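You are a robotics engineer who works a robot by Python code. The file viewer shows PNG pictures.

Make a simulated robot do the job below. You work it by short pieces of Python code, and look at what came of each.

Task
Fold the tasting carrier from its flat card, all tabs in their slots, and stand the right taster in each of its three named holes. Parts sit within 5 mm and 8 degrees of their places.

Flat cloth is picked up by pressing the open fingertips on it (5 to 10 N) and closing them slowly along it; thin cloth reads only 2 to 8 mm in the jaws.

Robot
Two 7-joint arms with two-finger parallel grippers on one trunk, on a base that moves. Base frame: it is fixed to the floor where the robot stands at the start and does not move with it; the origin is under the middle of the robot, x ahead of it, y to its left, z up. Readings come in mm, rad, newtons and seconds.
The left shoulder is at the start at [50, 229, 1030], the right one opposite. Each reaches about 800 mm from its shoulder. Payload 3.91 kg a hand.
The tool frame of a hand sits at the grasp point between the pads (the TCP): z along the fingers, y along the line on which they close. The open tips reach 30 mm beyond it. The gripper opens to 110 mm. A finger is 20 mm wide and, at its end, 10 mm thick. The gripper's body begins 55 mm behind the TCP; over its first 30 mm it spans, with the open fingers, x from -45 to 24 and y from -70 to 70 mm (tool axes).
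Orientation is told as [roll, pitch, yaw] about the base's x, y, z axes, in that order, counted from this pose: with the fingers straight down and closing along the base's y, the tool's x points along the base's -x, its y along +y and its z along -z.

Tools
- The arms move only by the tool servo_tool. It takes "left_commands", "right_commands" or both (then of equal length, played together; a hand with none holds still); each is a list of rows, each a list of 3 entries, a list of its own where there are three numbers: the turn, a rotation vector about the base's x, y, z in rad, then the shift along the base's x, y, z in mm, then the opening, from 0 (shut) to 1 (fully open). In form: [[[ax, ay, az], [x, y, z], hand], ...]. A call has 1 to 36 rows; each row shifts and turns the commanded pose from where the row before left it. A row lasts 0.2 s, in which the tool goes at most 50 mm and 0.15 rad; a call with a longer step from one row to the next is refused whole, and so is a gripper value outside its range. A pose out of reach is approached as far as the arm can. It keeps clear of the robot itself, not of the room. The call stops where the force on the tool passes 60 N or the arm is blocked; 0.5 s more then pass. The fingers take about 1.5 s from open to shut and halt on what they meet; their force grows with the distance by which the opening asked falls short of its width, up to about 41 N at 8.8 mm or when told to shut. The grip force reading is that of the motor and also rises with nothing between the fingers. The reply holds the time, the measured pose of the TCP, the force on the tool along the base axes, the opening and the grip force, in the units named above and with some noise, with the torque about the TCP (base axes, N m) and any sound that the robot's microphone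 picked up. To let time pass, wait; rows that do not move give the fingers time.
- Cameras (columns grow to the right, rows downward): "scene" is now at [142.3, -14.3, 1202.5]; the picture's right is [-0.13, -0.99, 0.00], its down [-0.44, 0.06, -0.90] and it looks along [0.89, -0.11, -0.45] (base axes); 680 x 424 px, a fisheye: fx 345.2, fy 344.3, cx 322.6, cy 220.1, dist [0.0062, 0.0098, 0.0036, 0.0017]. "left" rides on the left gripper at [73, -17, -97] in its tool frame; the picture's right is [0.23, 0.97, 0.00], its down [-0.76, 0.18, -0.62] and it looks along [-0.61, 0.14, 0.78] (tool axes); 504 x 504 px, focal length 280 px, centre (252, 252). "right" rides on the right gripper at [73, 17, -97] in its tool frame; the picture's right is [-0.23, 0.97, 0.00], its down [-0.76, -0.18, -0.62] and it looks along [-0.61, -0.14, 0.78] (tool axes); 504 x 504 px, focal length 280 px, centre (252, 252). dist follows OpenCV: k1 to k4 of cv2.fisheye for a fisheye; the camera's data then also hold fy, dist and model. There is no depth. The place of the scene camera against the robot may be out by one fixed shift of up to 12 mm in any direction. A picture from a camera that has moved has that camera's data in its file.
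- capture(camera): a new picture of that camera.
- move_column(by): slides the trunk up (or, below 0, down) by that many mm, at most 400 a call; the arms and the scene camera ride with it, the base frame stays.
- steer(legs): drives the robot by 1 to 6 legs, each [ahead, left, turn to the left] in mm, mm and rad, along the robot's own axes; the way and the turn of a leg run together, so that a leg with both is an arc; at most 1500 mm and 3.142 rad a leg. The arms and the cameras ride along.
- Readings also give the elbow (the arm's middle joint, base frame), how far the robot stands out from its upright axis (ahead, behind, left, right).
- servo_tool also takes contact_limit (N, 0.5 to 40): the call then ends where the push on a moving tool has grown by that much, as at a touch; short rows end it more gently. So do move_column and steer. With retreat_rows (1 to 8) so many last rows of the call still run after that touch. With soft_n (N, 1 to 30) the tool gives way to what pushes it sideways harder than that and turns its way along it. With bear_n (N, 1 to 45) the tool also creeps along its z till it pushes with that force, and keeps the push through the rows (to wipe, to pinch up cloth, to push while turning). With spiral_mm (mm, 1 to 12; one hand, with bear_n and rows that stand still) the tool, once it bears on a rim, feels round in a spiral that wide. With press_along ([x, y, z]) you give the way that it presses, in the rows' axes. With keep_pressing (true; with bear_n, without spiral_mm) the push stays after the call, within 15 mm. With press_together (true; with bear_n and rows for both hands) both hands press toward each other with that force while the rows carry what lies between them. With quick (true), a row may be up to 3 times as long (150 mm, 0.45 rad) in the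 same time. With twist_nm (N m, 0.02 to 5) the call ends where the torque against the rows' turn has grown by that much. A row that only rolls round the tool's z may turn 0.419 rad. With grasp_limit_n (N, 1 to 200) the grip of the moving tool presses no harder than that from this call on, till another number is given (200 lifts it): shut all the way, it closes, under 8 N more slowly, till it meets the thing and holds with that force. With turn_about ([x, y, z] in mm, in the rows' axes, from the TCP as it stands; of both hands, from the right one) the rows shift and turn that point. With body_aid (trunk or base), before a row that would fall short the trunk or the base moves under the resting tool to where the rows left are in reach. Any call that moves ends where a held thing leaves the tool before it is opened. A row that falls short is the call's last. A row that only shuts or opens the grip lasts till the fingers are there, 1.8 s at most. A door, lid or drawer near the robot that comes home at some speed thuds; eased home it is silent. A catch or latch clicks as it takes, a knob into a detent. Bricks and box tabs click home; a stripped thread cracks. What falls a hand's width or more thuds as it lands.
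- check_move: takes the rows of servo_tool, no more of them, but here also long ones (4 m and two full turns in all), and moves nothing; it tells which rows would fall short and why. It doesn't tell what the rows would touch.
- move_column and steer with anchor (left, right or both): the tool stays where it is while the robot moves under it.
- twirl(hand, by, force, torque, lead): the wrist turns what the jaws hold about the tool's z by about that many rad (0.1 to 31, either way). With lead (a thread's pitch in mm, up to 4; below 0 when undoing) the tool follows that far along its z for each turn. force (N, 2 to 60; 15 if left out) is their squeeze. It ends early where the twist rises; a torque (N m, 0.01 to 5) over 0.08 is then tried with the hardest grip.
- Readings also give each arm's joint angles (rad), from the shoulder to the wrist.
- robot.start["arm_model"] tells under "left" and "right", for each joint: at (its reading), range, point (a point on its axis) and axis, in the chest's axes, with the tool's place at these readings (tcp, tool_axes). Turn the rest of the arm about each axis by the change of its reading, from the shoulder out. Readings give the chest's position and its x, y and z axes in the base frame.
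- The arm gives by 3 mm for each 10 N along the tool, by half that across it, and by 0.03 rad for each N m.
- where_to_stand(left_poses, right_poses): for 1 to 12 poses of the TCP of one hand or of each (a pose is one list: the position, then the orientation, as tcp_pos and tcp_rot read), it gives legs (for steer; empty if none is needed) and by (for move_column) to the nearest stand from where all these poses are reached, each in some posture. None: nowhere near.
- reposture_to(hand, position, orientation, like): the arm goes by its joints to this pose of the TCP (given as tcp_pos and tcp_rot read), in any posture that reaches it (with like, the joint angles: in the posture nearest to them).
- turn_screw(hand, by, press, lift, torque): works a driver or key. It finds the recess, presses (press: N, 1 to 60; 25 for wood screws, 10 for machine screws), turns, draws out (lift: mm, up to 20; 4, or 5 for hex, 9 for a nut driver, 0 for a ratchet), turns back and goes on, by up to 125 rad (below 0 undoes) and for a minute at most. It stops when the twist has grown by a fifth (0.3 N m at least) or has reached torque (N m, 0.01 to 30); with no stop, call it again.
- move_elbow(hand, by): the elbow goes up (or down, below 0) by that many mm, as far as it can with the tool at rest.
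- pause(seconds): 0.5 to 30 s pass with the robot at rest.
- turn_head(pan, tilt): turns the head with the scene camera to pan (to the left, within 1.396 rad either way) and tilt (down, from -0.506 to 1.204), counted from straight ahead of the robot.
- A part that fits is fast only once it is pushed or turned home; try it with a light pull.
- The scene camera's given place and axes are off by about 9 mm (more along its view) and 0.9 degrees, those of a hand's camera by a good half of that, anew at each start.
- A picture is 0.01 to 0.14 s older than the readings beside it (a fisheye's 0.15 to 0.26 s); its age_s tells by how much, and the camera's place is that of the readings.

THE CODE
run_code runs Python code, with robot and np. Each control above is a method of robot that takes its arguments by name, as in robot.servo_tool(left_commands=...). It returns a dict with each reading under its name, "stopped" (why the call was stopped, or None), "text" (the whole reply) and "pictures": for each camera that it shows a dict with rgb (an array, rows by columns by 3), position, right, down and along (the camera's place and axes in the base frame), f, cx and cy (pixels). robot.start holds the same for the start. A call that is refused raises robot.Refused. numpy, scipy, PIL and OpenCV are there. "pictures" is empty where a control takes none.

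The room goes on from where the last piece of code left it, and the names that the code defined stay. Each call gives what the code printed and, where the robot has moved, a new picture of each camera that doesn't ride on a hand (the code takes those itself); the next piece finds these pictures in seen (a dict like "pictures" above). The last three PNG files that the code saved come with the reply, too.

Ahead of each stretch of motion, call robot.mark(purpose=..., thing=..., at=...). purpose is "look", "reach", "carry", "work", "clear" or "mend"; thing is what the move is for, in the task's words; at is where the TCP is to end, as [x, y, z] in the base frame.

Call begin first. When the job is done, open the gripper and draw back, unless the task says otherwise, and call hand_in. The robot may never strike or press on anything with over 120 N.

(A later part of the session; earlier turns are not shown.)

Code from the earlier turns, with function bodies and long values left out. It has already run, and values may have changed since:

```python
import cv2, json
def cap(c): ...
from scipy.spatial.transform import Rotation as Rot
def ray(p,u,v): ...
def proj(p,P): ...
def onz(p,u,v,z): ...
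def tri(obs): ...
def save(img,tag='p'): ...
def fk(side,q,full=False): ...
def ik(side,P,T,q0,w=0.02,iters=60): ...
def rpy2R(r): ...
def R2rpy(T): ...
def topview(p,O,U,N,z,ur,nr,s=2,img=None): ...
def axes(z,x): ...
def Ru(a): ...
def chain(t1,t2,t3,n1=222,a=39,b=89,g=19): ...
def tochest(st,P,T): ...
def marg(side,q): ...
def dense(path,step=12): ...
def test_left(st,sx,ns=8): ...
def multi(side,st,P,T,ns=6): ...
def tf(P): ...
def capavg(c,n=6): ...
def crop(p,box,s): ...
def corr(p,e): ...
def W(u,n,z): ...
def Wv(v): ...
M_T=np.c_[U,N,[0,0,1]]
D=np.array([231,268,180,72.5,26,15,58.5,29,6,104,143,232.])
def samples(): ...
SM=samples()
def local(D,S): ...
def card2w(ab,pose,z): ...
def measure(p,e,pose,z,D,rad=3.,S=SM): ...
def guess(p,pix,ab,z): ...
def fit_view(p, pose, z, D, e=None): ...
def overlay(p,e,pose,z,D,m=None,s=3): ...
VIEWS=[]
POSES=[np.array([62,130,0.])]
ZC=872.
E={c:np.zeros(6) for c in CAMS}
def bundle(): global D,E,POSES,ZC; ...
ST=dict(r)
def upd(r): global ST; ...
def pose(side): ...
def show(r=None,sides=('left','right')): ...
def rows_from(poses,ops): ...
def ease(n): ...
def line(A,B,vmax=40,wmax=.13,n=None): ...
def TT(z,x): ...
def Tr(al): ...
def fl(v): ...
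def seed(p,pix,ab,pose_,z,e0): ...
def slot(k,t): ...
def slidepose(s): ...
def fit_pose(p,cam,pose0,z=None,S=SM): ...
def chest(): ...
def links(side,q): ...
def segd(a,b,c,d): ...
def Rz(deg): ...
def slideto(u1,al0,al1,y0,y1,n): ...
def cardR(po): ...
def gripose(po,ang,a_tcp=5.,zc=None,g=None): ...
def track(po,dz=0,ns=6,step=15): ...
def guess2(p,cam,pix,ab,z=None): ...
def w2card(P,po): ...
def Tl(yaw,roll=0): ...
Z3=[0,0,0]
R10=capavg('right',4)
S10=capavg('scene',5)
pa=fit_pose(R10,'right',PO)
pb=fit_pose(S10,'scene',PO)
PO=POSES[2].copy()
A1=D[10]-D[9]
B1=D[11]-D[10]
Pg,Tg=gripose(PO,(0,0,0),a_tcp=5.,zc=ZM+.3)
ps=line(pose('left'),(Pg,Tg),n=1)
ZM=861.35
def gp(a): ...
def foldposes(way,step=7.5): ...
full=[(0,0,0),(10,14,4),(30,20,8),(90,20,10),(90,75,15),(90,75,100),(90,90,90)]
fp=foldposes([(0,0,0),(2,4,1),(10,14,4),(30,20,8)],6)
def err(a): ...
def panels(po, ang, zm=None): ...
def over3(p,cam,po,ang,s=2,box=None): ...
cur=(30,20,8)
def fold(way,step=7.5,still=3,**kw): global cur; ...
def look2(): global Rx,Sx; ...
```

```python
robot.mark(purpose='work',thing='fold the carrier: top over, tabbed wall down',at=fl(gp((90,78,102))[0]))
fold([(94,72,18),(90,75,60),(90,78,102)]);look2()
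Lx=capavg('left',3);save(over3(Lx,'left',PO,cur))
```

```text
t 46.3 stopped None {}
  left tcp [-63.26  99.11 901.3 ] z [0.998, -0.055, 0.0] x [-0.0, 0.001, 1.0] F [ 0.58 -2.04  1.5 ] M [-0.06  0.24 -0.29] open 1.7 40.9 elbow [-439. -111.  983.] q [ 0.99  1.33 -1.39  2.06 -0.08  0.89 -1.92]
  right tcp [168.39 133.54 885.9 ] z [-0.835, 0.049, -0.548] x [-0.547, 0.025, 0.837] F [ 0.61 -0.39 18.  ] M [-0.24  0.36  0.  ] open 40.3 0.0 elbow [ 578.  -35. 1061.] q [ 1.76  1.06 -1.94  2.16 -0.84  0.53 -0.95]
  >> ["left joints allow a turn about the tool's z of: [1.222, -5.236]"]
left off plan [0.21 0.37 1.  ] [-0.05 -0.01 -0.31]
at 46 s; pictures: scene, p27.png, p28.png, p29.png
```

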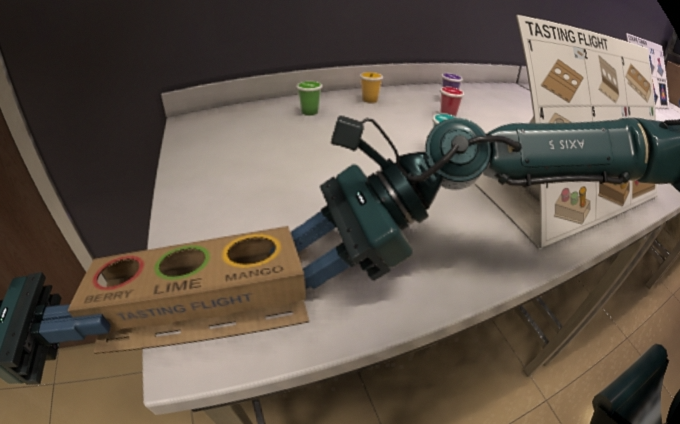

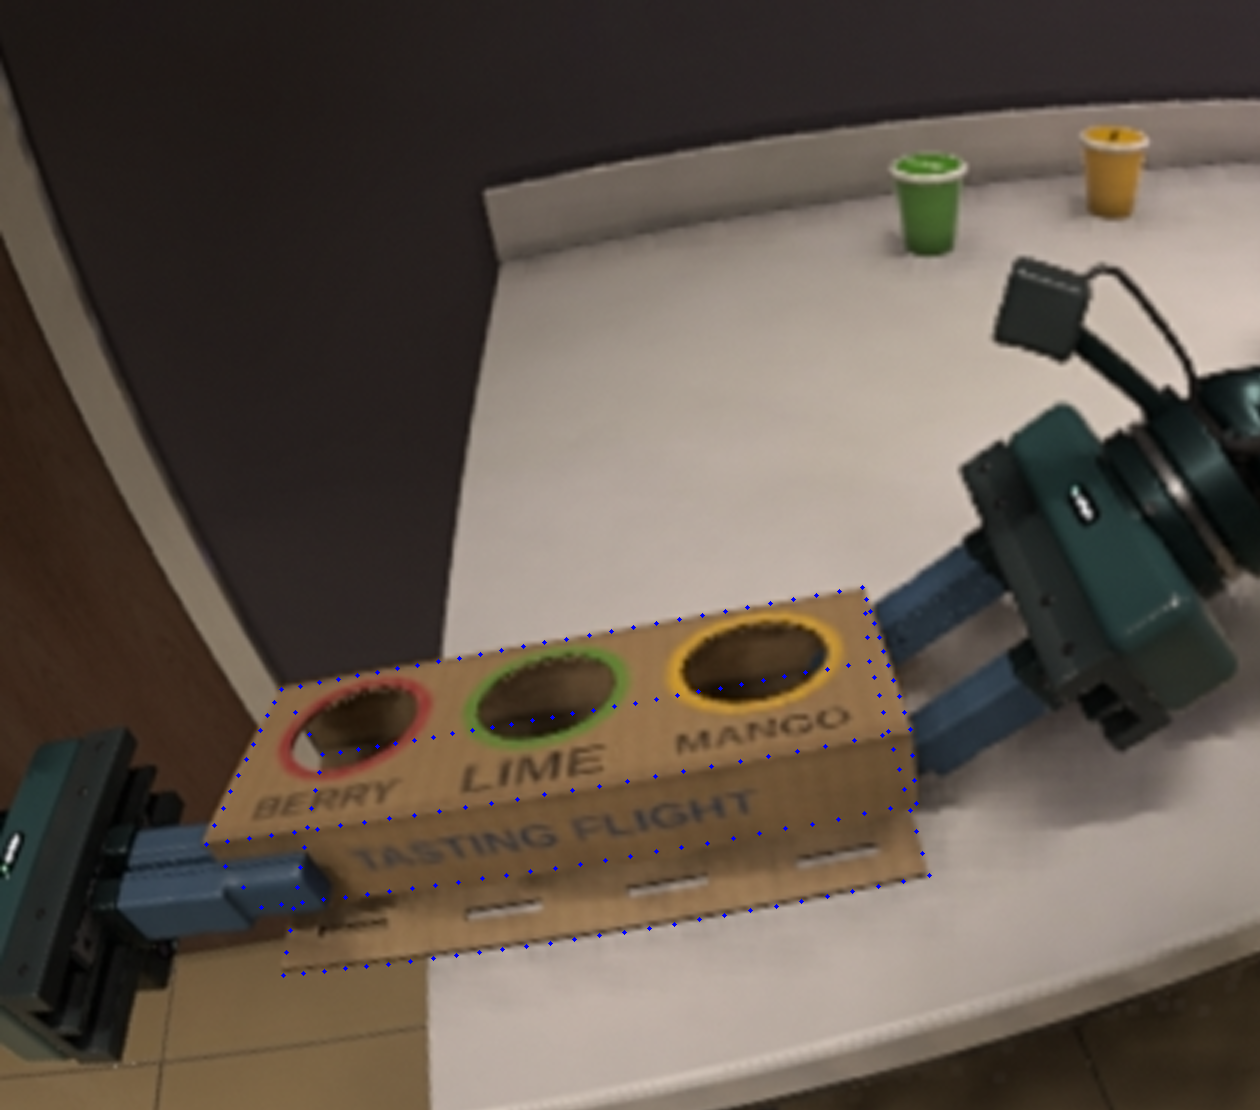

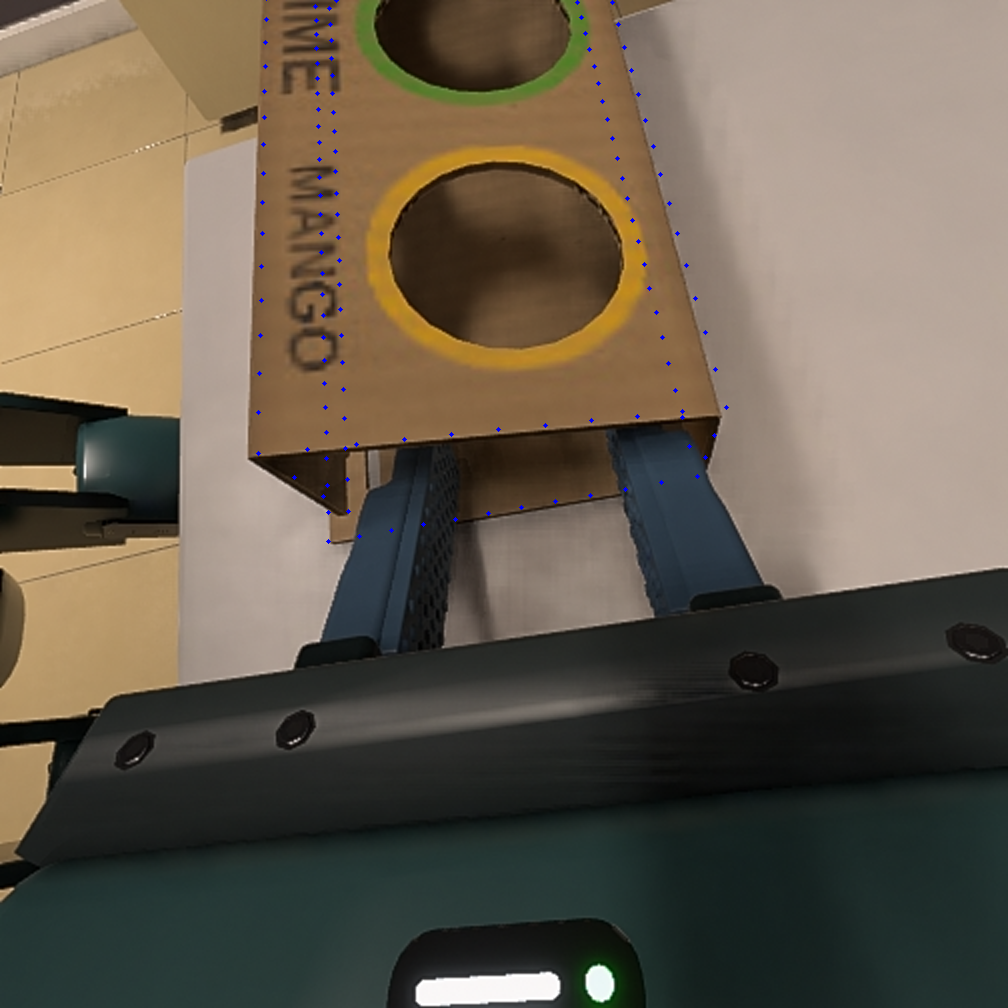

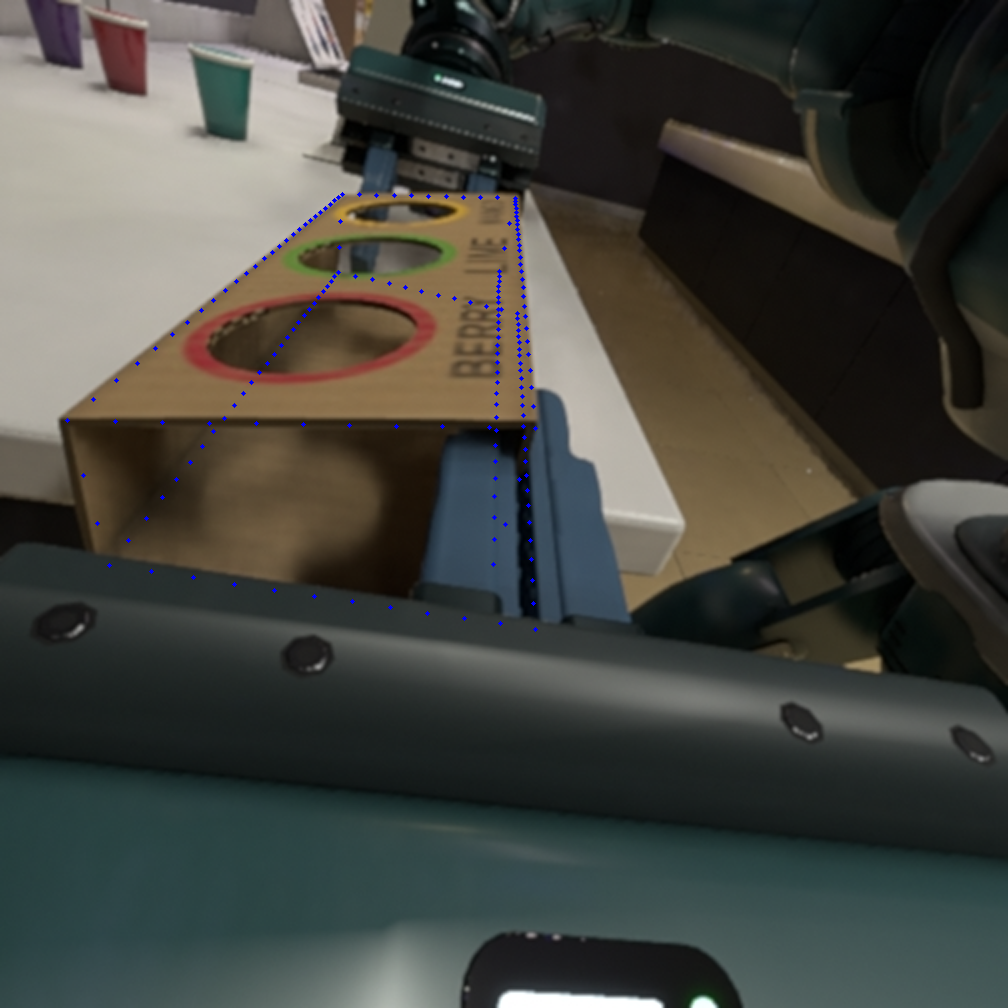

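```python
def cmove(db,dz,da=0,droll=0,n=3,still=2,op=0.,**kw):
    Rc_=cardR(PO);v=Rc_@np.array([da,db,dz])/n;w=Rc_@np.array([np.radians(droll),0,0])/n
    r=upd(robot.servo_tool(left_commands=[[w.tolist(),v.tolist(),op]]*n+[[Z3,Z3,op]]*still,**kw));show()
    P,T=pose('left');print('tcp on card',w2card(P,PO),'roll',np.degrees(Rc_.T@Rot.from_matrix(T@gp((90,90,90))[1].T).as_rotvec()))
    return r
now=w2card(pose('left')[0],PO);print(now)
robot.mark(purpose='work',thing='put the tabs in their slots',at=fl(gp((90,90,90))[0]))
cmove(14.2-now[1],24.5-now[2],n=4)
cur=(90,86.8,93.2)
Sx=capavg('scene',6);Rx=capavg('right',4)
save(crop(Rx,(130,190,250,300),9));save(crop(Sx,(70,270,330,365),6))
```

```text
[ 4.8  15.72 39.04]
t 47.6 stopped None {}
  left tcp [-64.86  97.3  886.3 ] z [0.999, -0.053, 0.0] x [-0.0, 0.002, 1.0] F [ 2.49 -1.41  0.9 ] M [-0.07  0.25 -0.27] open 1.7 40.6 elbow [-440. -107.  981.] q [ 0.96  1.32 -1.4   2.04 -0.08  0.89 -1.96]
  right tcp [168.39 133.54 885.9 ] z [-0.835, 0.049, -0.548] x [-0.547, 0.025, 0.837] F [ 0.45 -0.02 18.8 ] M [-0.19  0.38 -0.02] open 40.3 0.0 elbow [ 578.  -35. 1061.] q [ 1.76  1.06 -1.94  2.16 -0.84  0.53 -0.95]
  >> ["left joints allow a turn about the tool's z of: [1.047, -5.236]"]
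tcp on card [ 3.28 13.84 24.04] roll [-0.1  -0.03 -0.2 ]
at 48 s; pictures: scene, p30.png, p31.png
```

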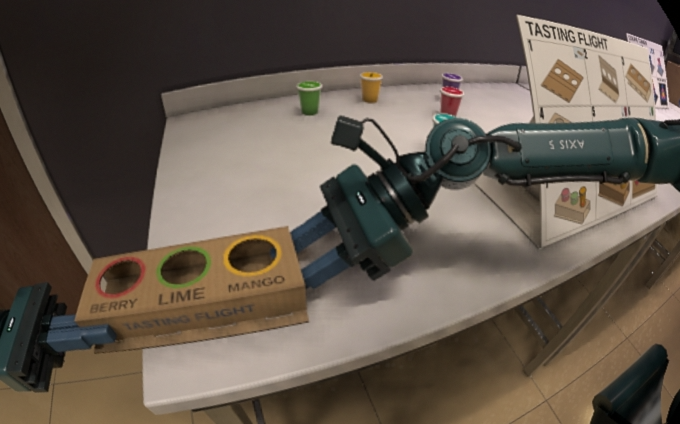

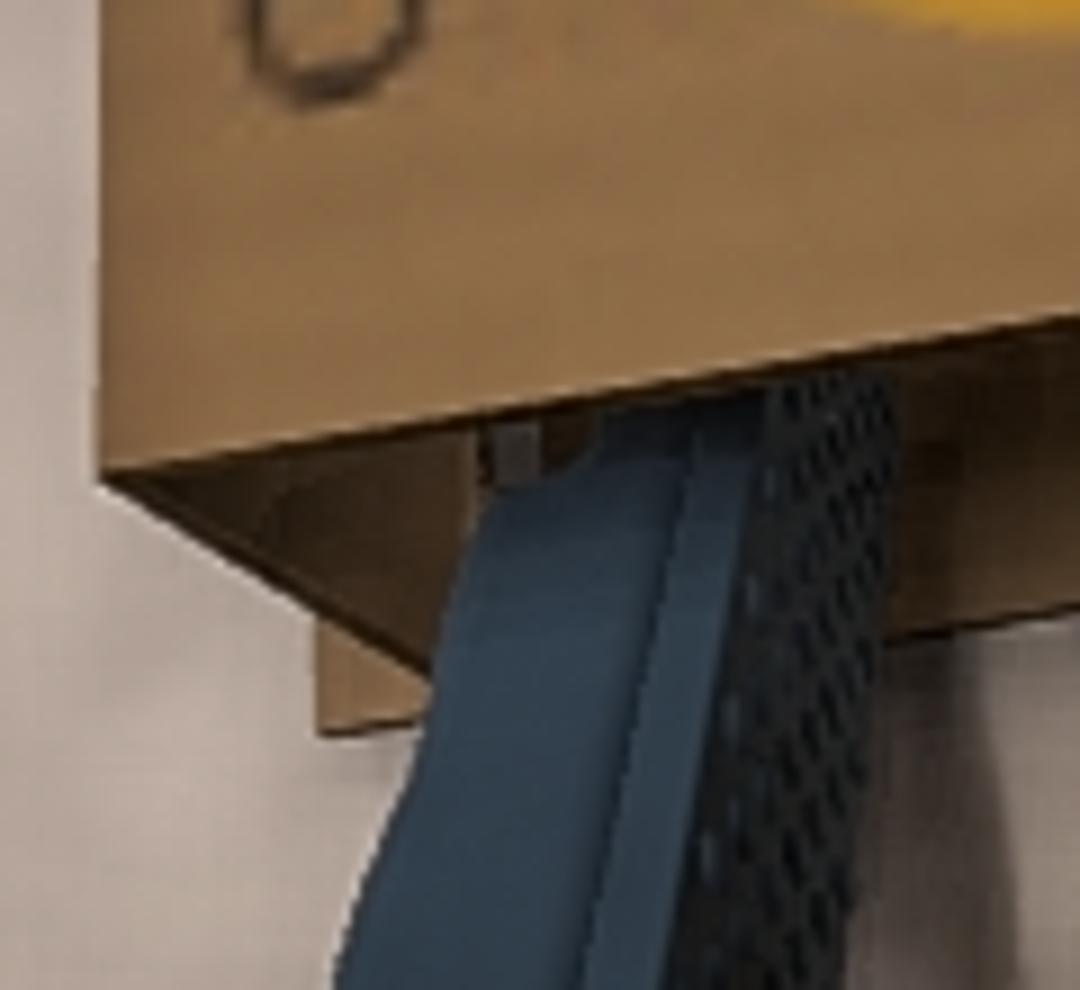

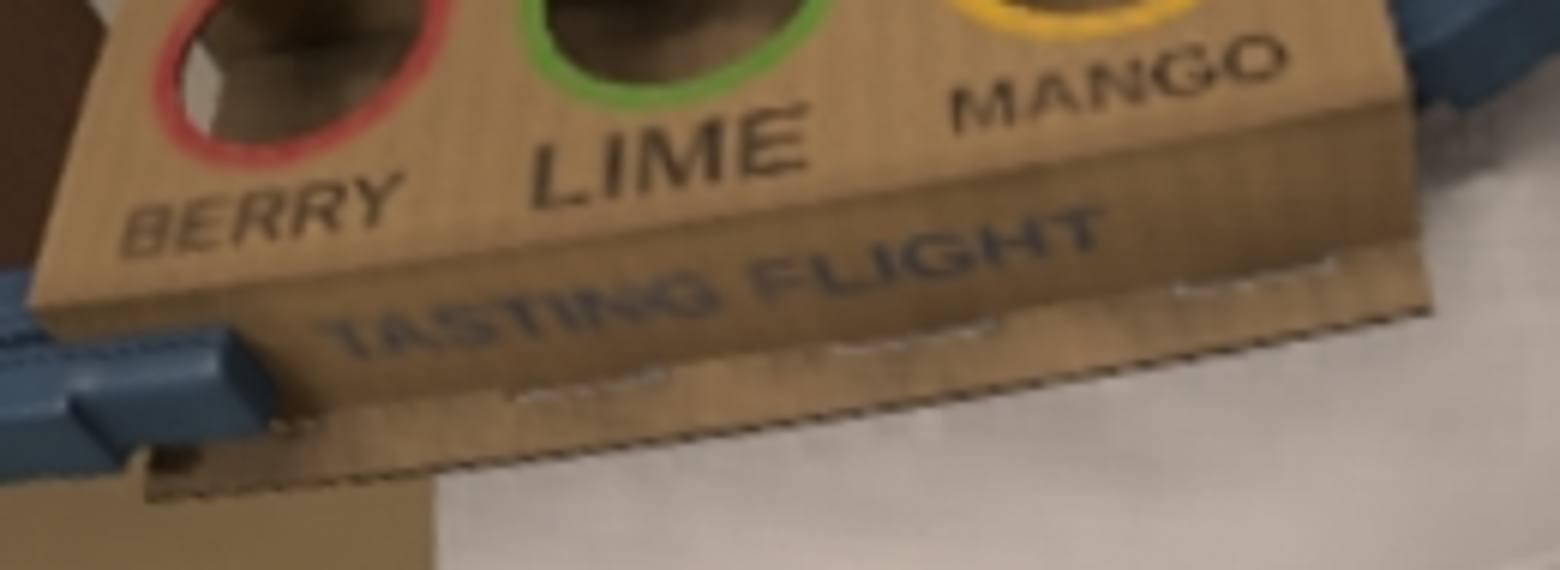

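```python
q=corr(Rx,E['right'])
def cp_(x,y,z): return w2card(onz(q,130+x/9-.5,190+y/9-.5,ZC+z),PO)
print('camera',w2card(q['position'],PO))
print('base corner',cp_(317,735,0),'slot near',cp_(479,440,0),'slot far',cp_(541,450,0))
for z in(2,3,4):print('tab inner edge at z',z,cp_(465,450,z))
print('crease 3 outer corner',cp_(100,470,24.04+18.4+1))
for z in (10,13):print('wall edge',cp_(425,680,z))
save(crop(Rx,(170,225,200,255),30))
```

```text
camera [276.4   71.02 141.33]
base corner [230.51   0.97   0.  ] slot near [212.92  12.46   0.  ] slot far [214.4   16.55   0.  ]
tab inner edge at z 2 [214.32  12.33   2.  ]
tab inner edge at z 3 [214.76  12.76   3.  ]
tab inner edge at z 4 [215.21  13.18   4.  ]
crease 3 outer corner [230.39  12.35  43.44]
wall edge [231.61  12.63  10.  ]
wall edge [232.63  13.97  13.  ]
at 48 s; pictures: p32.png
```

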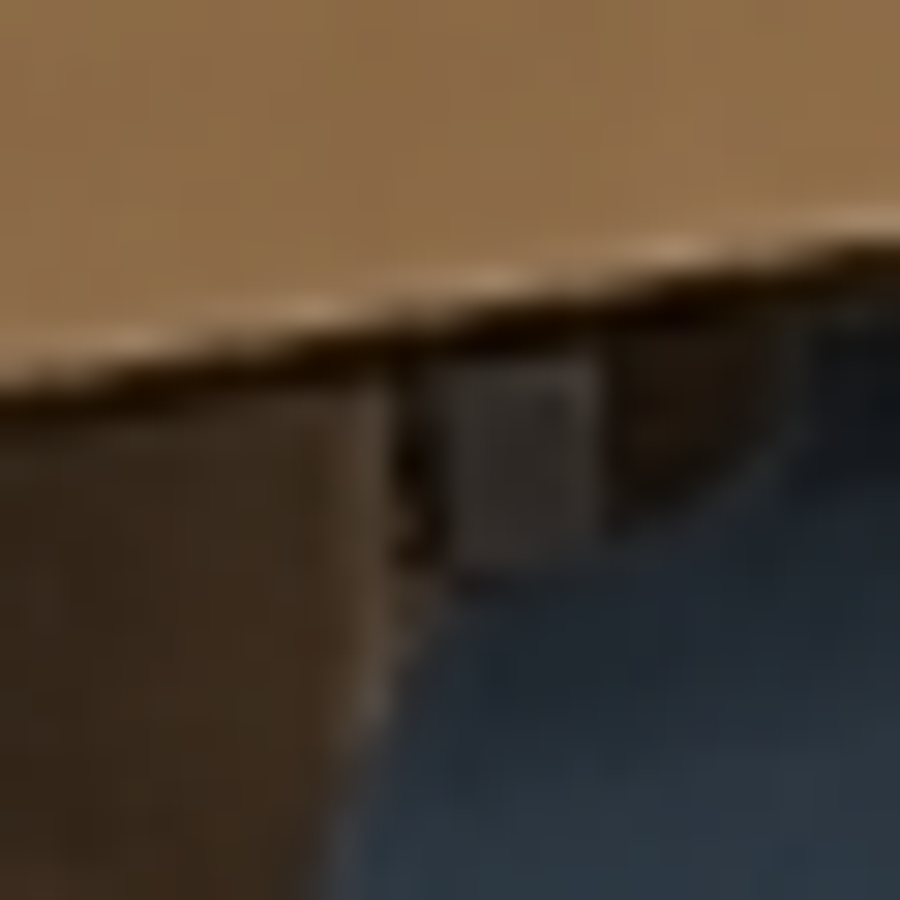

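```python
Rc_=cardR(PO)
rows=[[Z3,(Rc_@np.array([1.0,1.9,-1.0])).tolist(),0.]]+[[Z3,[0,0,-1.],0.]]*7
r=upd(robot.servo_tool(left_commands=rows,contact_limit=9));show();print('tcp on card',w2card(pose('left')[0],PO))
Sx=capavg('scene',6);Rx=capavg('right',4)
save(crop(Rx,(130,190,250,300),9));save(crop(Sx,(70,270,330,365),6))
```

```text
t 50.0 stopped stopped in row 8 (left hand): the force on the tool changed by as much as was asked; the commanded pose now lies on the row's line, as far along as the tool got {'heard': 'click, click, click, click'}
  left tcp [-64.53  98.76 881.8 ] z [0.998, -0.058, 0.001] x [-0.001, -0.005, 1.0] F [-0.27 -1.11  0.6 ] M [ 0.12  0.22 -0.11] open 1.7 41.0 elbow [-439. -108.  977.] q [ 0.95  1.31 -1.4   2.03 -0.08  0.9  -1.97]
  right tcp [168.86 133.96 887.1 ] z [-0.838, 0.048, -0.543] x [-0.542, 0.026, 0.84] F [ 0.88 -0.26  4.  ] M [-0.07  0.06  0.01] open 40.0 0.0 elbow [ 576.  -33. 1057.] q [ 1.76  1.06 -1.94  2.16 -0.84  0.53 -0.95]
  >> ["left joints allow a turn about the tool's z of: [1.92, -5.411]", 'heard: click, click, click, click', "stopped in row 8 (left hand): the force on the tool changed by as much as was asked; the commanded pose now lies on the row's line, as far along as the tool got"]
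tcp on card [ 3.55 15.31 19.54]
at 50 s; pictures: scene, p33.png, p34.png
```

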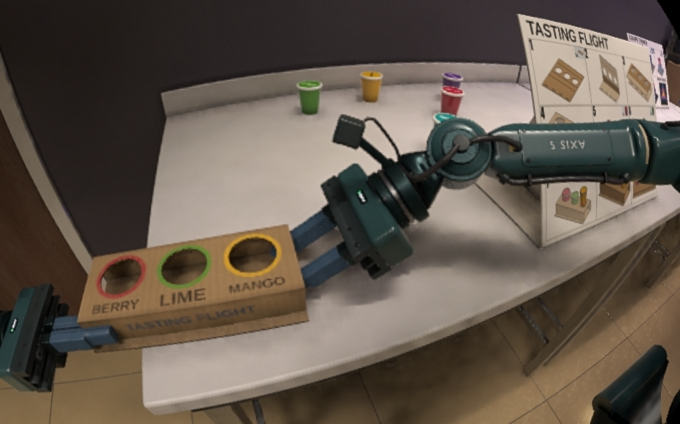

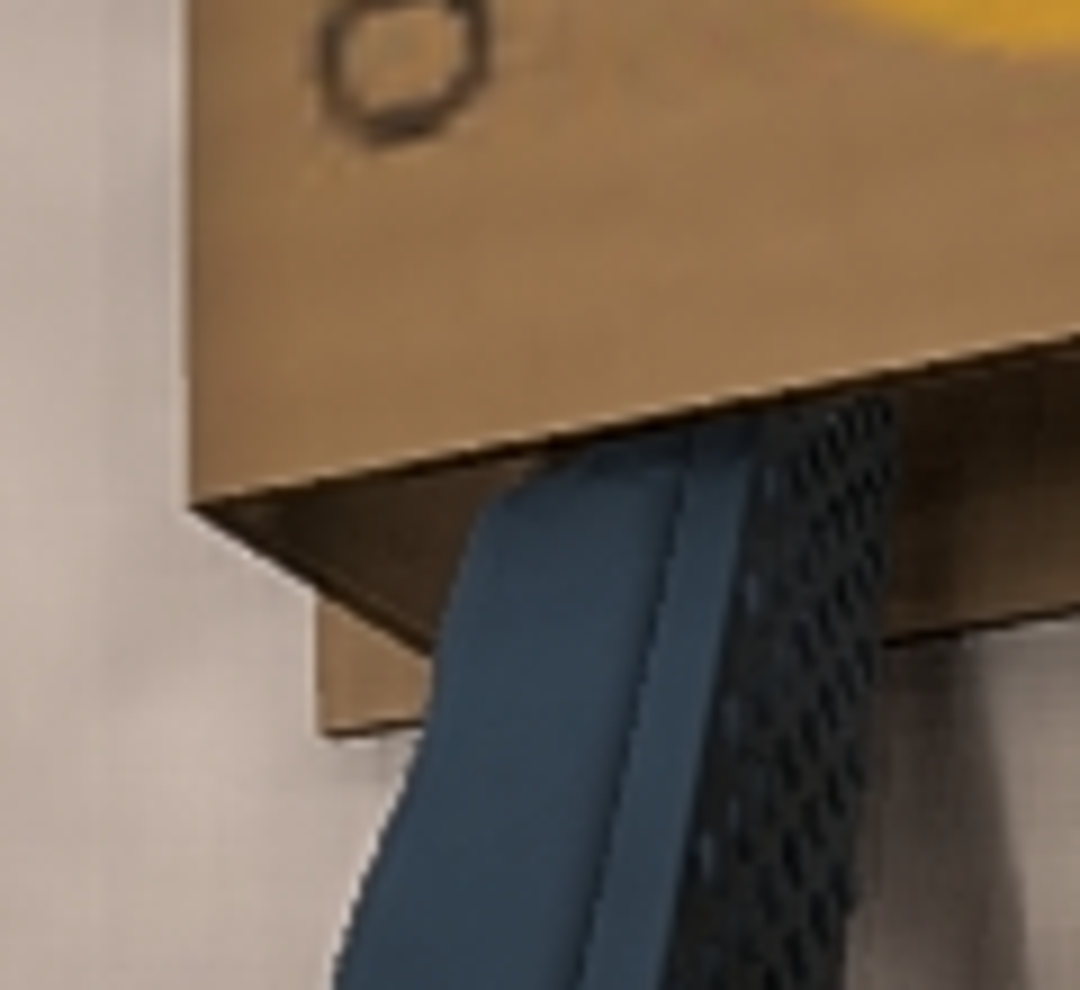

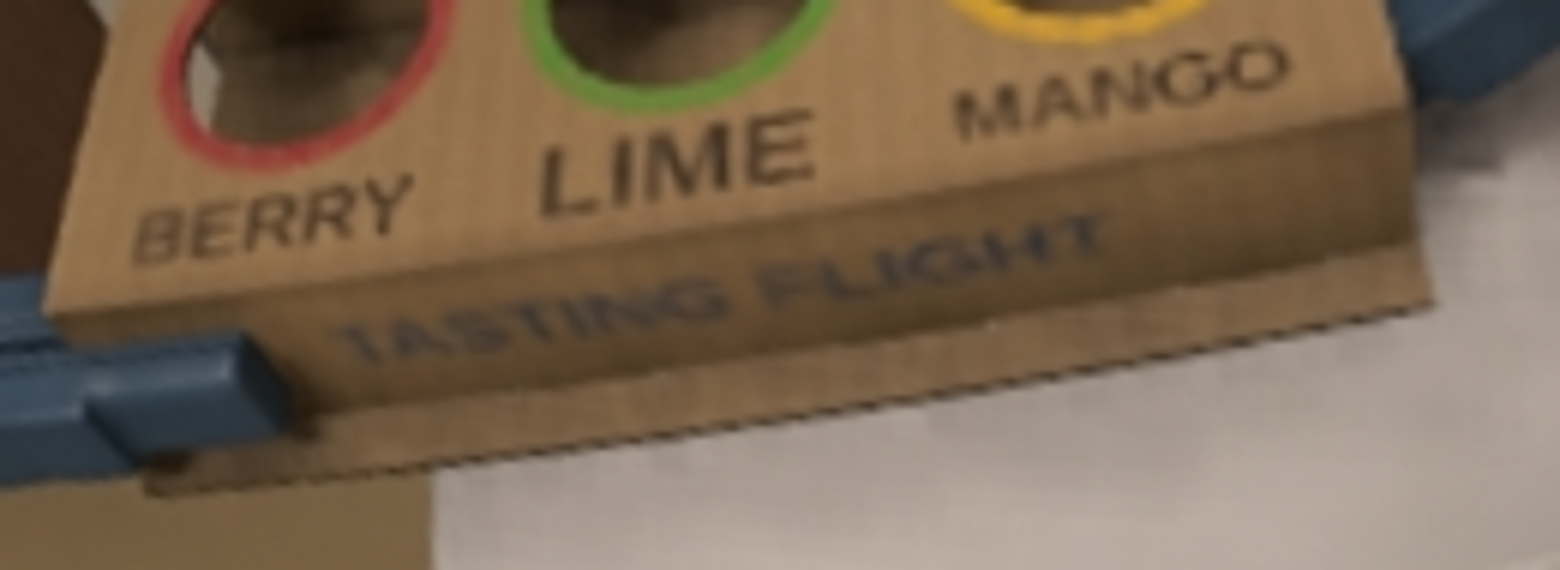

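```python
Lx=capavg('left',4)
def bright(p,g=.55):
    q=dict(p);q['rgb']=(255*(p['rgb']/255.)**g).astype(np.uint8);return q
save(crop(bright(Lx),(252,100,504,380),4.5));save(crop(bright(Rx),(0,120,160,440),4))
print(ST['stands out'],tf(ST['chest position']))
Rq=corr(Rx,E['right']);Lq=corr(Lx,E['left'])
for px in((40,232),(88,232),(20,290),(10,280),(40,365)):
    o,d=ray(Rq,*px);print(px,[tf(o+d*(z-o[2])/d[2]).round().tolist() for z in(850,700,500,300,150)])
```

```text
[433.0, 295.0, 587.0, 557.0] [  83.44 -245.73 1031.6 ]
(40, 232) [[106.0, -23.0, 850.0], [4.0, -184.0, 700.0], [-131.0, -398.0, 500.0], [-267.0, -612.0, 300.0], [-369.0, -772.0, 150.0]]
(88, 232) [[116.0, 15.0, 850.0], [24.0, -108.0, 700.0], [-99.0, -273.0, 500.0], [-223.0, -438.0, 300.0], [-315.0, -562.0, 150.0]]
(20, 290) [[146.0, -35.0, 850.0], [83.0, -207.0, 700.0], [-2.0, -436.0, 500.0], [-86.0, -666.0, 300.0], [-149.0, -838.0, 150.0]]
(10, 280) [[137.0, -44.0, 850.0], [65.0, -224.0, 700.0], [-31.0, -465.0, 500.0], [-127.0, -706.0, 300.0], [-199.0, -887.0, 150.0]]
(40, 365) [[197.0, -16.0, 850.0], [182.0, -169.0, 700.0], [163.0, -373.0, 500.0], [144.0, -578.0, 300.0], [130.0, -731.0, 150.0]]
at 50 s; pictures: p35.png, p36.png
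```

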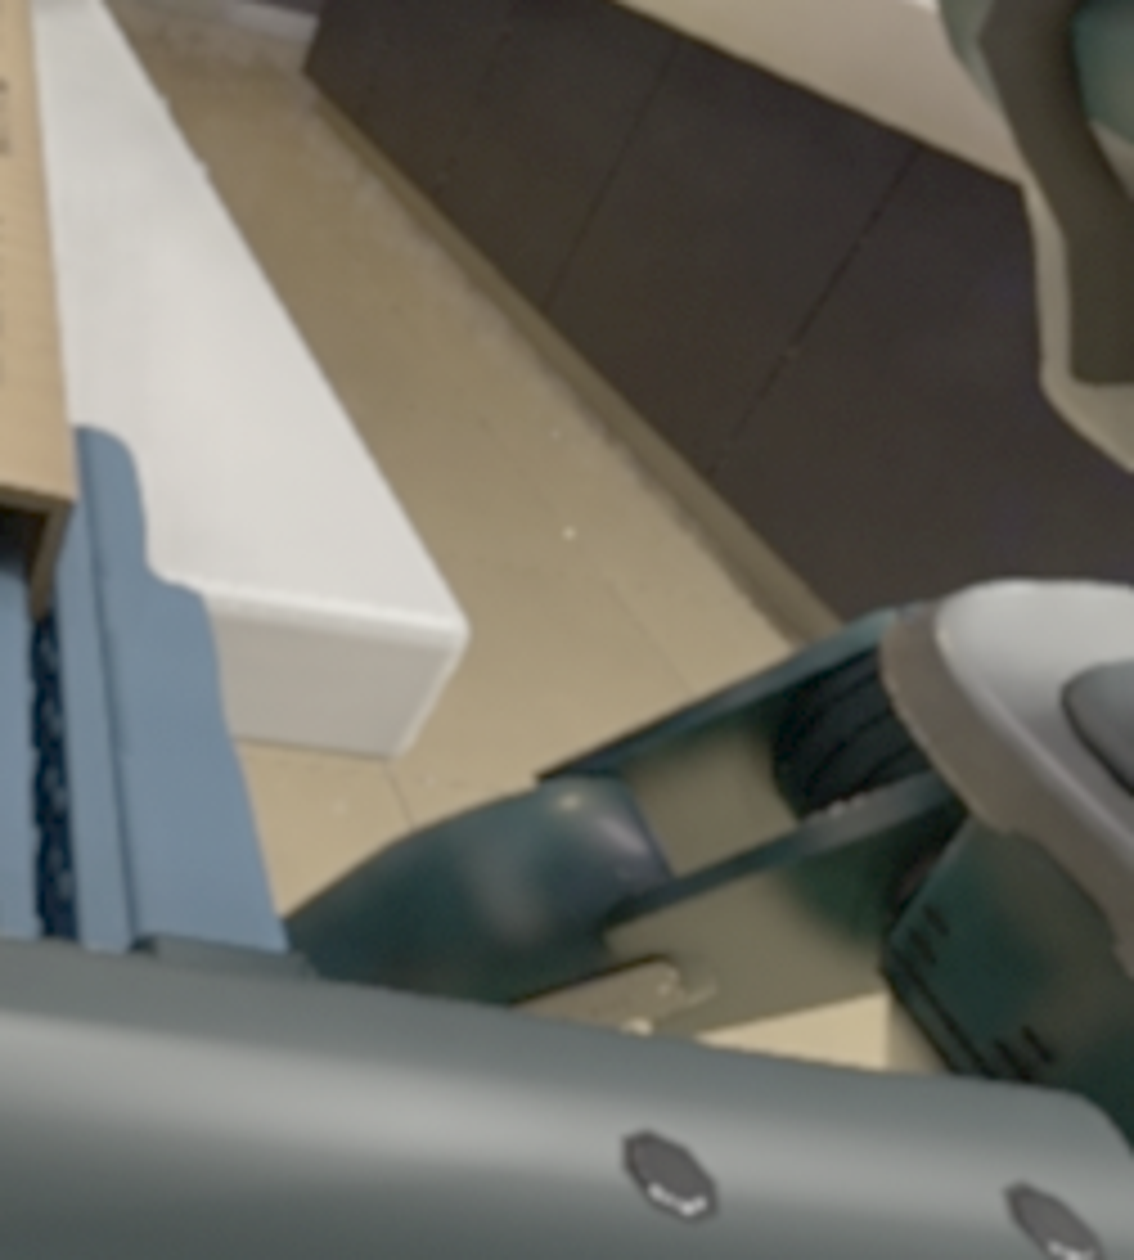

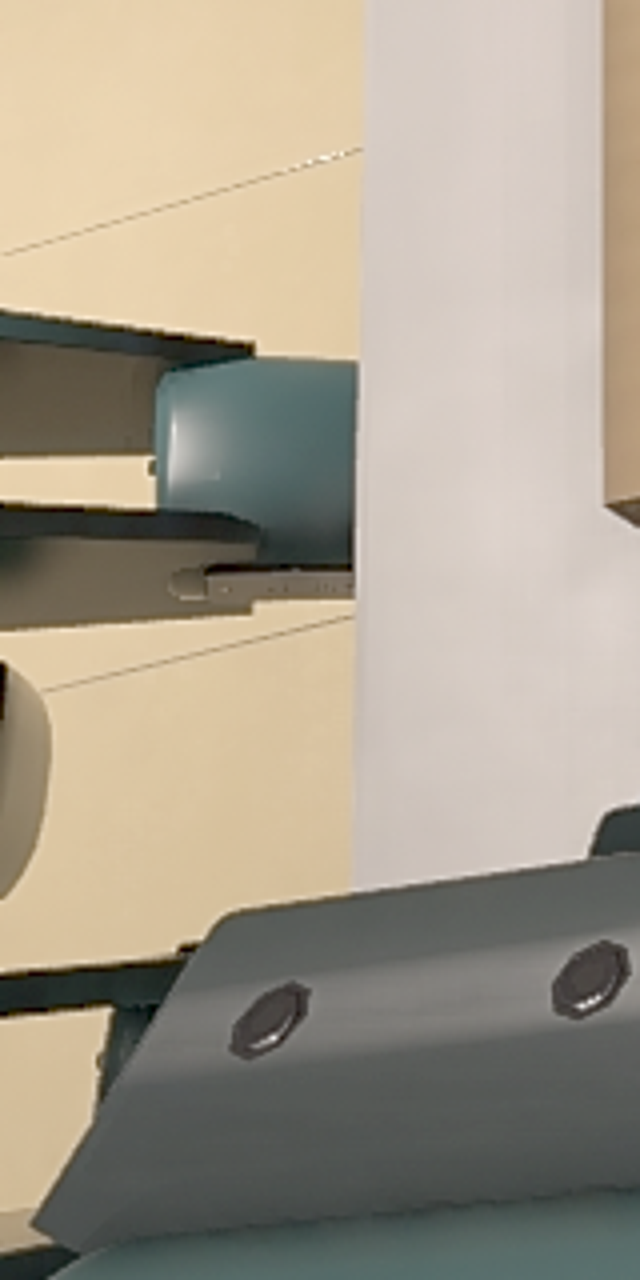

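```python
CUP={'red':np.array([585,456.]),'green':np.array([300,557.]),'yellow':np.array([452,585.])}
def Tcup(az,pitch):
    a,p=np.radians(az),np.radians(pitch);h=np.array([np.sin(a),np.cos(a),0])
    return axes(h*np.cos(p)+[0,0,-np.sin(p)],h*np.sin(p)+[0,0,np.cos(p)])
def ikst(st,P,T,q0):
    Pc,Tc=tochest(st,P,T);q,e,er=ik('left',Pc,Tc,q0,iters=50);return q,e+300*er
def fromchest(st,p):
    u,n,h,zc=st;f=np.array([np.sin(h),np.cos(h),0]);l=np.array([-np.cos(h),np.sin(h),0]);return np.array([u,n,zc])+p[0]*f+p[1]*l+[0,0,p[2]]
def evalst(st,nh,pitch,azp,verbose=False):
    sh=fromchest(st,[50,229,0]);out=[]
    q0=np.array([1.3,.5,-1.2,1.0,0,.7,-1.2])
    for k,cu in CUP.items():
        d=cu-sh[:2];az=np.degrees(np.arctan2(d[0],d[1]))+5
        T=Tcup(az,pitch);q,e=ikst(st,np.r_[cu,920]-18*T[:,2],T,q0);out.append((k,q,e))
    for u in(65,137,209):
        T=Tcup(azp,pitch);q,e=ikst(st,np.array([u,nh,922])-18*T[:,2],T,np.array([.3,1.3,-.8,2.,0,.7,-1.5]));out.append((u,q,e))
    if verbose:
        for k,q,e in out:print('  ',k,q,round(e,1),'elbow',fromchest(st,fk('left',q,True)[2][3]).round())
    return round(max(o[2] for o in out),1),[round(float(marg('left',o[1])),2) for o in out]
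for st in[(450,-150,0,1030),(400,-165,.26,1030),(400,-165,.26,1130),(350,-175,.45,1030),(350,-175,.45,1130),(310,-185,.6,1080)]:
    for nh in(215,315):
        print(st,nh,fromchest(st,[50,229,0]).round(),evalst(st,nh,47,45))
```

```text
(450, -150, 0, 1030) 215 [ 221. -100. 1030.] (np.float64(0.4), [0.03, 0.06, 0.07, 0.31, 0.22, 0.07])
(450, -150, 0, 1030) 315 [ 221. -100. 1030.] (np.float64(0.4), [0.03, 0.06, 0.07, 0.7, 0.53, 0.41])
(400, -165, 0.26, 1030) 215 [ 192.  -58. 1030.] (np.float64(102.0), [0.04, 0.02, 0.06, 0.02, 0.02, 0.02])
(400, -165, 0.26, 1030) 315 [ 192.  -58. 1030.] (np.float64(34.5), [0.04, 0.02, 0.06, 0.22, 0.23, 0.22])
(400, -165, 0.26, 1130) 215 [ 192.  -58. 1130.] (np.float64(335.2), [0.02, 0.02, 0.06, 0.23, 0.04, 0.02])
(400, -165, 0.26, 1130) 315 [ 192.  -58. 1130.] (np.float64(335.2), [0.02, 0.02, 0.06, 0.44, 0.34, 0.23])
(350, -175, 0.45, 1030) 215 [ 166.  -30. 1030.] (np.float64(725.6), [0.05, 0.02, 0.05, 0.02, 0.02, 0.02])
(350, -175, 0.45, 1030) 315 [ 166.  -30. 1030.] (np.float64(725.6), [0.05, 0.02, 0.05, 0.02, 0.03, 0.04])
(350, -175, 0.45, 1130) 215 [ 166.  -30. 1130.] (np.float64(296.1), [0.02, 0.25, 0.18, 0.1, 0.02, 0.02])
(350, -175, 0.45, 1130) 315 [ 166.  -30. 1130.] (np.float64(296.1), [0.02, 0.25, 0.18, 0.3, 0.2, 0.11])
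(310, -185, 0.6, 1080) 215 [ 149.  -14. 1080.] (np.float64(730.5), [0.02, 0.02, 0.22, 0.02, 0.02, 0.02])
(310, -185, 0.6, 1080) 315 [ 149.  -14. 1080.] (np.float64(730.5), [0.02, 0.02, 0.22, 0.04, 0.1, 0.02])
at 50 s; pictures: none, as the robot has not moved
```

```python
seeds=[np.array(s) for s in([1.5,.3,-1.6,.9,.2,.7,-1.5],[1.0,.9,-1.2,1.6,0,.8,-1.5],[1.8,.3,-1.6,1.,-.8,1.,-.5],[.8,1.5,-1.2,2.,-.5,1.,-1.],[1.8,1.2,-1.8,2.,-.5,1.,-1.])]
def ikbest(st,P,T):
    res=[]
    for s in seeds:
        q,e=ikst(st,P,T,s);res.append((e>3,-marg('left',q) if e<=3 else e,q,e))
    b=sorted(res,key=lambda x:x[:2])[0];return b[2],b[3]
def evalst(st,nh,pitch,azp,verbose=False):
    sh=fromchest(st,[50,229,0]);out=[]
    for k,cu in CUP.items():
        d=cu-sh[:2];az=np.degrees(np.arctan2(d[0],d[1]))+8
        T=Tcup(az,pitch);q,e=ikbest(st,np.r_[cu,920]-18*T[:,2],T);out.append((k,q,e))
    for u in(65,137,209):
        T=Tcup(azp,pitch);q,e=ikbest(st,np.array([u,nh,922])-18*T[:,2],T);out.append((u,q,e))
    if verbose:
        for k,q,e in out:print('  ',k,q,round(e,1),'elbow',fromchest(st,fk('left',q,True)[2][3]).round())
    return float(round(max(o[2] for o in out),1)),[round(float(marg('left',o[1])),2) for o in out]
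for st,nh in[((450,-150,0,1030),215),((400,-165,.26,1030),215),((400,-165,.26,1030),315),((350,-175,.45,1080),315),((400,-160,.2,1100),230)]:
    print(st,nh,fromchest(st,[50,229,0]).round(),evalst(st,nh,47,40,True))
```

```text
red [ 1.61  0.05 -1.49  1.2  -1.92  0.99  0.53] 0.0 elbow [ 226.  210. 1044.]
   green [ 1.56  0.51 -1.41  1.22 -1.98  1.04  0.51] 0.0 elbow [  87.  180. 1030.]
   yellow [ 1.61  0.07 -1.46  0.73 -1.8   0.94  0.24] 0.0 elbow [ 221.  210. 1043.]
   65 [ 0.92  2.02 -0.97  2.15 -0.87  0.8  -0.72] 0.0 elbow [ -65. -189. 1112.]
   137 [ 0.86  1.95 -0.83  2.34 -1.12  0.72 -0.34] 0.0 elbow [ -72. -168. 1106.]
   209 [ 2.59  1.69 -2.34  2.48 -1.56  1.06  0.17] 0.3 elbow [ -88. -100. 1003.]
(450, -150, 0, 1030) 215 [ 221. -100. 1030.] (0.3, [0.45, 0.88, 0.47, 0.36, 0.17, 0.03])
   red [ 1.59  0.28 -1.46  1.31 -1.97  1.03  0.58] 0.0 elbow [ 204.  252. 1038.]
   green [ 1.47  0.81 -1.29  1.43 -2.07  1.14  0.6 ] 0.0 elbow [  45.  216. 1014.]
   yellow [ 1.58  0.4  -1.43  1.   -1.91  0.99  0.4 ] 0.0 elbow [ 169.  252. 1035.]
   65 [ 1.91  2.29 -1.54  2.34 -1.26  1.23 -0.38] 0.0 elbow [ -93. -167.  967.]
   137 [ 2.02  2.18 -1.63  2.49 -1.41  1.21 -0.06] 20.2 elbow [-102. -129.  959.]
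   209 [ 2.19  1.98 -1.83  2.49 -1.61  1.21  0.31] 114.2 elbow [-112.  -63.  964.]
(400, -165, 0.26, 1030) 215 [ 192.  -58. 1030.] (114.2, [0.69, 0.79, 0.8, 0.18, 0.02, 0.02])
   red [ 1.59  0.28 -1.46  1.31 -1.97  1.03  0.58] 0.0 elbow [ 204.  252. 1038.]
   green [ 1.47  0.81 -1.29  1.43 -2.07  1.14  0.6 ] 0.0 elbow [  45.  216. 1014.]
   yellow [ 1.58  0.4  -1.43  1.   -1.91  0.99  0.4 ] 0.0 elbow [ 169.  252. 1035.]
   65 [ 0.81  2.1  -0.95  2.07 -0.87  0.67 -0.62] 0.0 elbow [ -99.  -78. 1137.]
   137 [ 0.72  2.01 -0.77  2.23 -1.19  0.63 -0.18] 0.0 elbow [-103.  -49. 1129.]
   209 [ 0.77  1.72 -0.65  2.33 -1.61  0.86  0.3 ] 0.0 elbow [-110.   10. 1065.]
(400, -165, 0.26, 1030) 315 [ 192.  -58. 1030.] (0.0, [0.69, 0.79, 0.8, 0.44, 0.28, 0.18])
   red [ 1.49  0.43 -1.47  1.34 -2.06  0.97  0.62] 0.0 elbow [ 190.  279. 1059.]
   green [ 1.29  1.01 -1.2   1.56 -2.17  1.09  0.68] 0.0 elbow [  16.  238. 1037.]
   yellow [ 1.47  0.59 -1.41  1.12 -2.01  0.94  0.49] 0.0 elbow [ 140.  278. 1057.]
   65 [ 1.78  2.23 -1.69  2.23 -1.45  0.96 -0.29] 0.0 elbow [-140.  -70. 1041.]
   137 [ 0.4   2.32 -0.93  2.38 -0.98  0.1  -0.33] 0.0 elbow [ -78.   13. 1268.]
   209 [ 2.43  1.96 -2.3   2.46 -1.95  1.14  0.37] 0.3 elbow [-123.   46.  994.]
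(350, -175, 0.45, 1080) 315 [ 166.  -30. 1080.] (0.3, [0.8, 0.69, 0.85, 0.28, 0.14, 0.05])
   red [ 1.48  0.2  -1.52  1.25 -2.05  0.91  0.59] 0.0 elbow [ 205.  243. 1074.]
   green [ 1.4   0.73 -1.39  1.39 -2.13  0.98  0.65] 0.0 elbow [  44.  209. 1062.]
   yellow [ 1.49  0.3  -1.49  0.93 -1.93  0.85  0.4 ] 0.0 elbow [ 174.  244. 1076.]
   65 [ 0.77  2.22 -1.24  2.31 -0.74  0.39 -0.94] 0.0 elbow [ -90. -129. 1229.]
   137 [ 0.42  2.23 -0.93  2.49 -1.16  0.12 -0.34] 0.0 elbow [ -76.  -74. 1267.]
   209 [ 1.61  1.82 -1.75  2.49 -1.97  0.81  0.42] 86.2 elbow [-125.  -60. 1094.]
(400, -160, 0.2, 1100) 230 [ 185.  -66. 1100.] (86.2, [0.6, 0.73, 0.7, 0.2, 0.03, 0.02])
at 50 s; pictures: none, as the robot has not moved
```

```python
robot.mark(purpose='work',thing='light pull on the tabs',at=fl(pose('left')[0]+[0,0,4]))
cmove(0,4.5,n=3,still=3)
Sx=capavg('scene',6);Rx=capavg('right',4)
save(crop(Sx,(70,270,330,365),6))
```

```text
t 52.1 stopped None {}
  left tcp [-62.37  99.83 885.3 ] z [0.999, -0.048, 0.001] x [-0.001, 0.0, 1.0] F [-0.19 -0.3   0.6 ] M [-0.1   0.42  0.  ] open 1.7 41.0 elbow [-441. -110.  979.] q [ 0.95  1.32 -1.39  2.05 -0.08  0.88 -1.96]
  right tcp [168.64 133.97 887.2 ] z [-0.836, 0.05, -0.546] x [-0.546, 0.024, 0.838] F [-0.5  -0.11  3.1 ] M [-0.06  0.08  0.01] open 40.0 0.0 elbow [ 578.  -33. 1059.] q [ 1.76  1.06 -1.94  2.16 -0.84  0.53 -0.95]
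  >> ["left joints allow a turn about the tool's z of: [1.92, -5.411]"]
tcp on card [ 5.64 16.48 23.04] roll [-0.01 -0.04  0.1 ]
at 52 s; pictures: scene, p37.png
```

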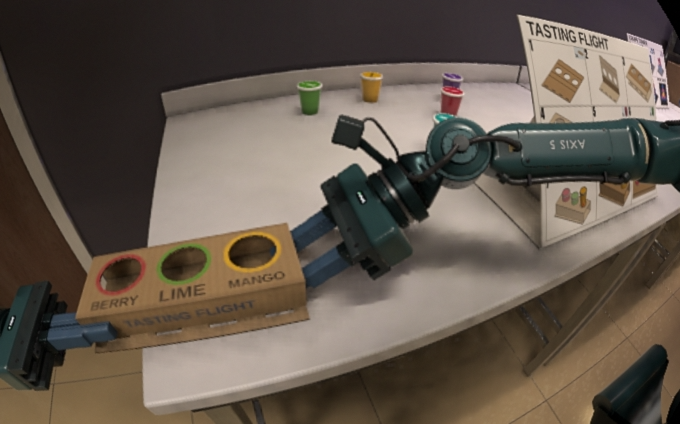

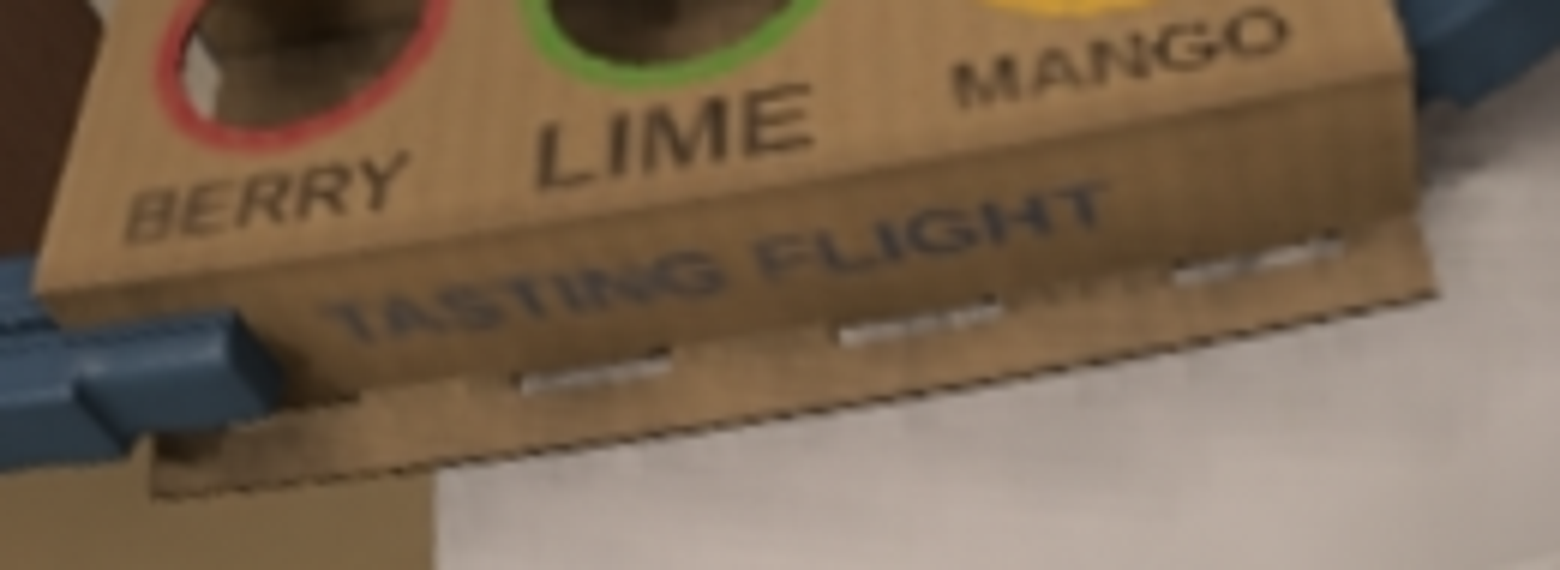

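```python
robot.mark(purpose='mend',thing='lift the tabs clear and press them home again',at=fl(pose('left')[0]+[0,0,4]))
r=upd(robot.servo_tool(left_commands=[[Z3,[0,0,1.4],0.]]*3+[[Z3,Z3,0.]]*3,right_commands=[[Z3,[0,0,-1.0],.364]]*3+[[Z3,Z3,.364]]*3));show()
print('tcp on card',w2card(pose('left')[0],PO))
Sx=capavg('scene',6);Rx=capavg('right',4)
save(crop(Rx,(130,190,250,300),9));save(crop(Sx,(70,270,330,365),6))
SB=[s for s in SM if s[0] in('N','S-','E')]
print(PO,fit_pose(Sx,'scene',PO,S=SB))
```

```text
t 53.3 stopped None {}
  left tcp [-63.8  98.1 889.7] z [0.999, -0.048, 0.002] x [-0.002, 0.002, 1.0] F [ 1.08  1.02 -0.3 ] M [-0.16  0.49  0.04] open 1.7 41.7 elbow [-438. -110.  979.] q [ 0.96  1.32 -1.38  2.05 -0.08  0.88 -1.95]
  right tcp [168.54 133.93 886.8 ] z [-0.84, 0.047, -0.541] x [-0.541, 0.025, 0.841] F [ 0.32 -0.73  9.1 ] M [-0.14  0.19  0.01] open 40.0 0.1 elbow [ 576.  -34. 1058.] q [ 1.75  1.06 -1.94  2.16 -0.83  0.53 -0.96]
  >> ["left joints allow a turn about the tool's z of: [1.92, -5.236]", "right joints allow a turn about the tool's z of: [4.712, -2.269]"]
tcp on card [ 4.31 14.69 27.44]
[-68.83  83.64  -2.84] (array([-183.58,   90.96,   -2.58]), 15, np.float64(0.04078345892224711))
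at 53 s; pictures: scene, p38.png, p39.png
```

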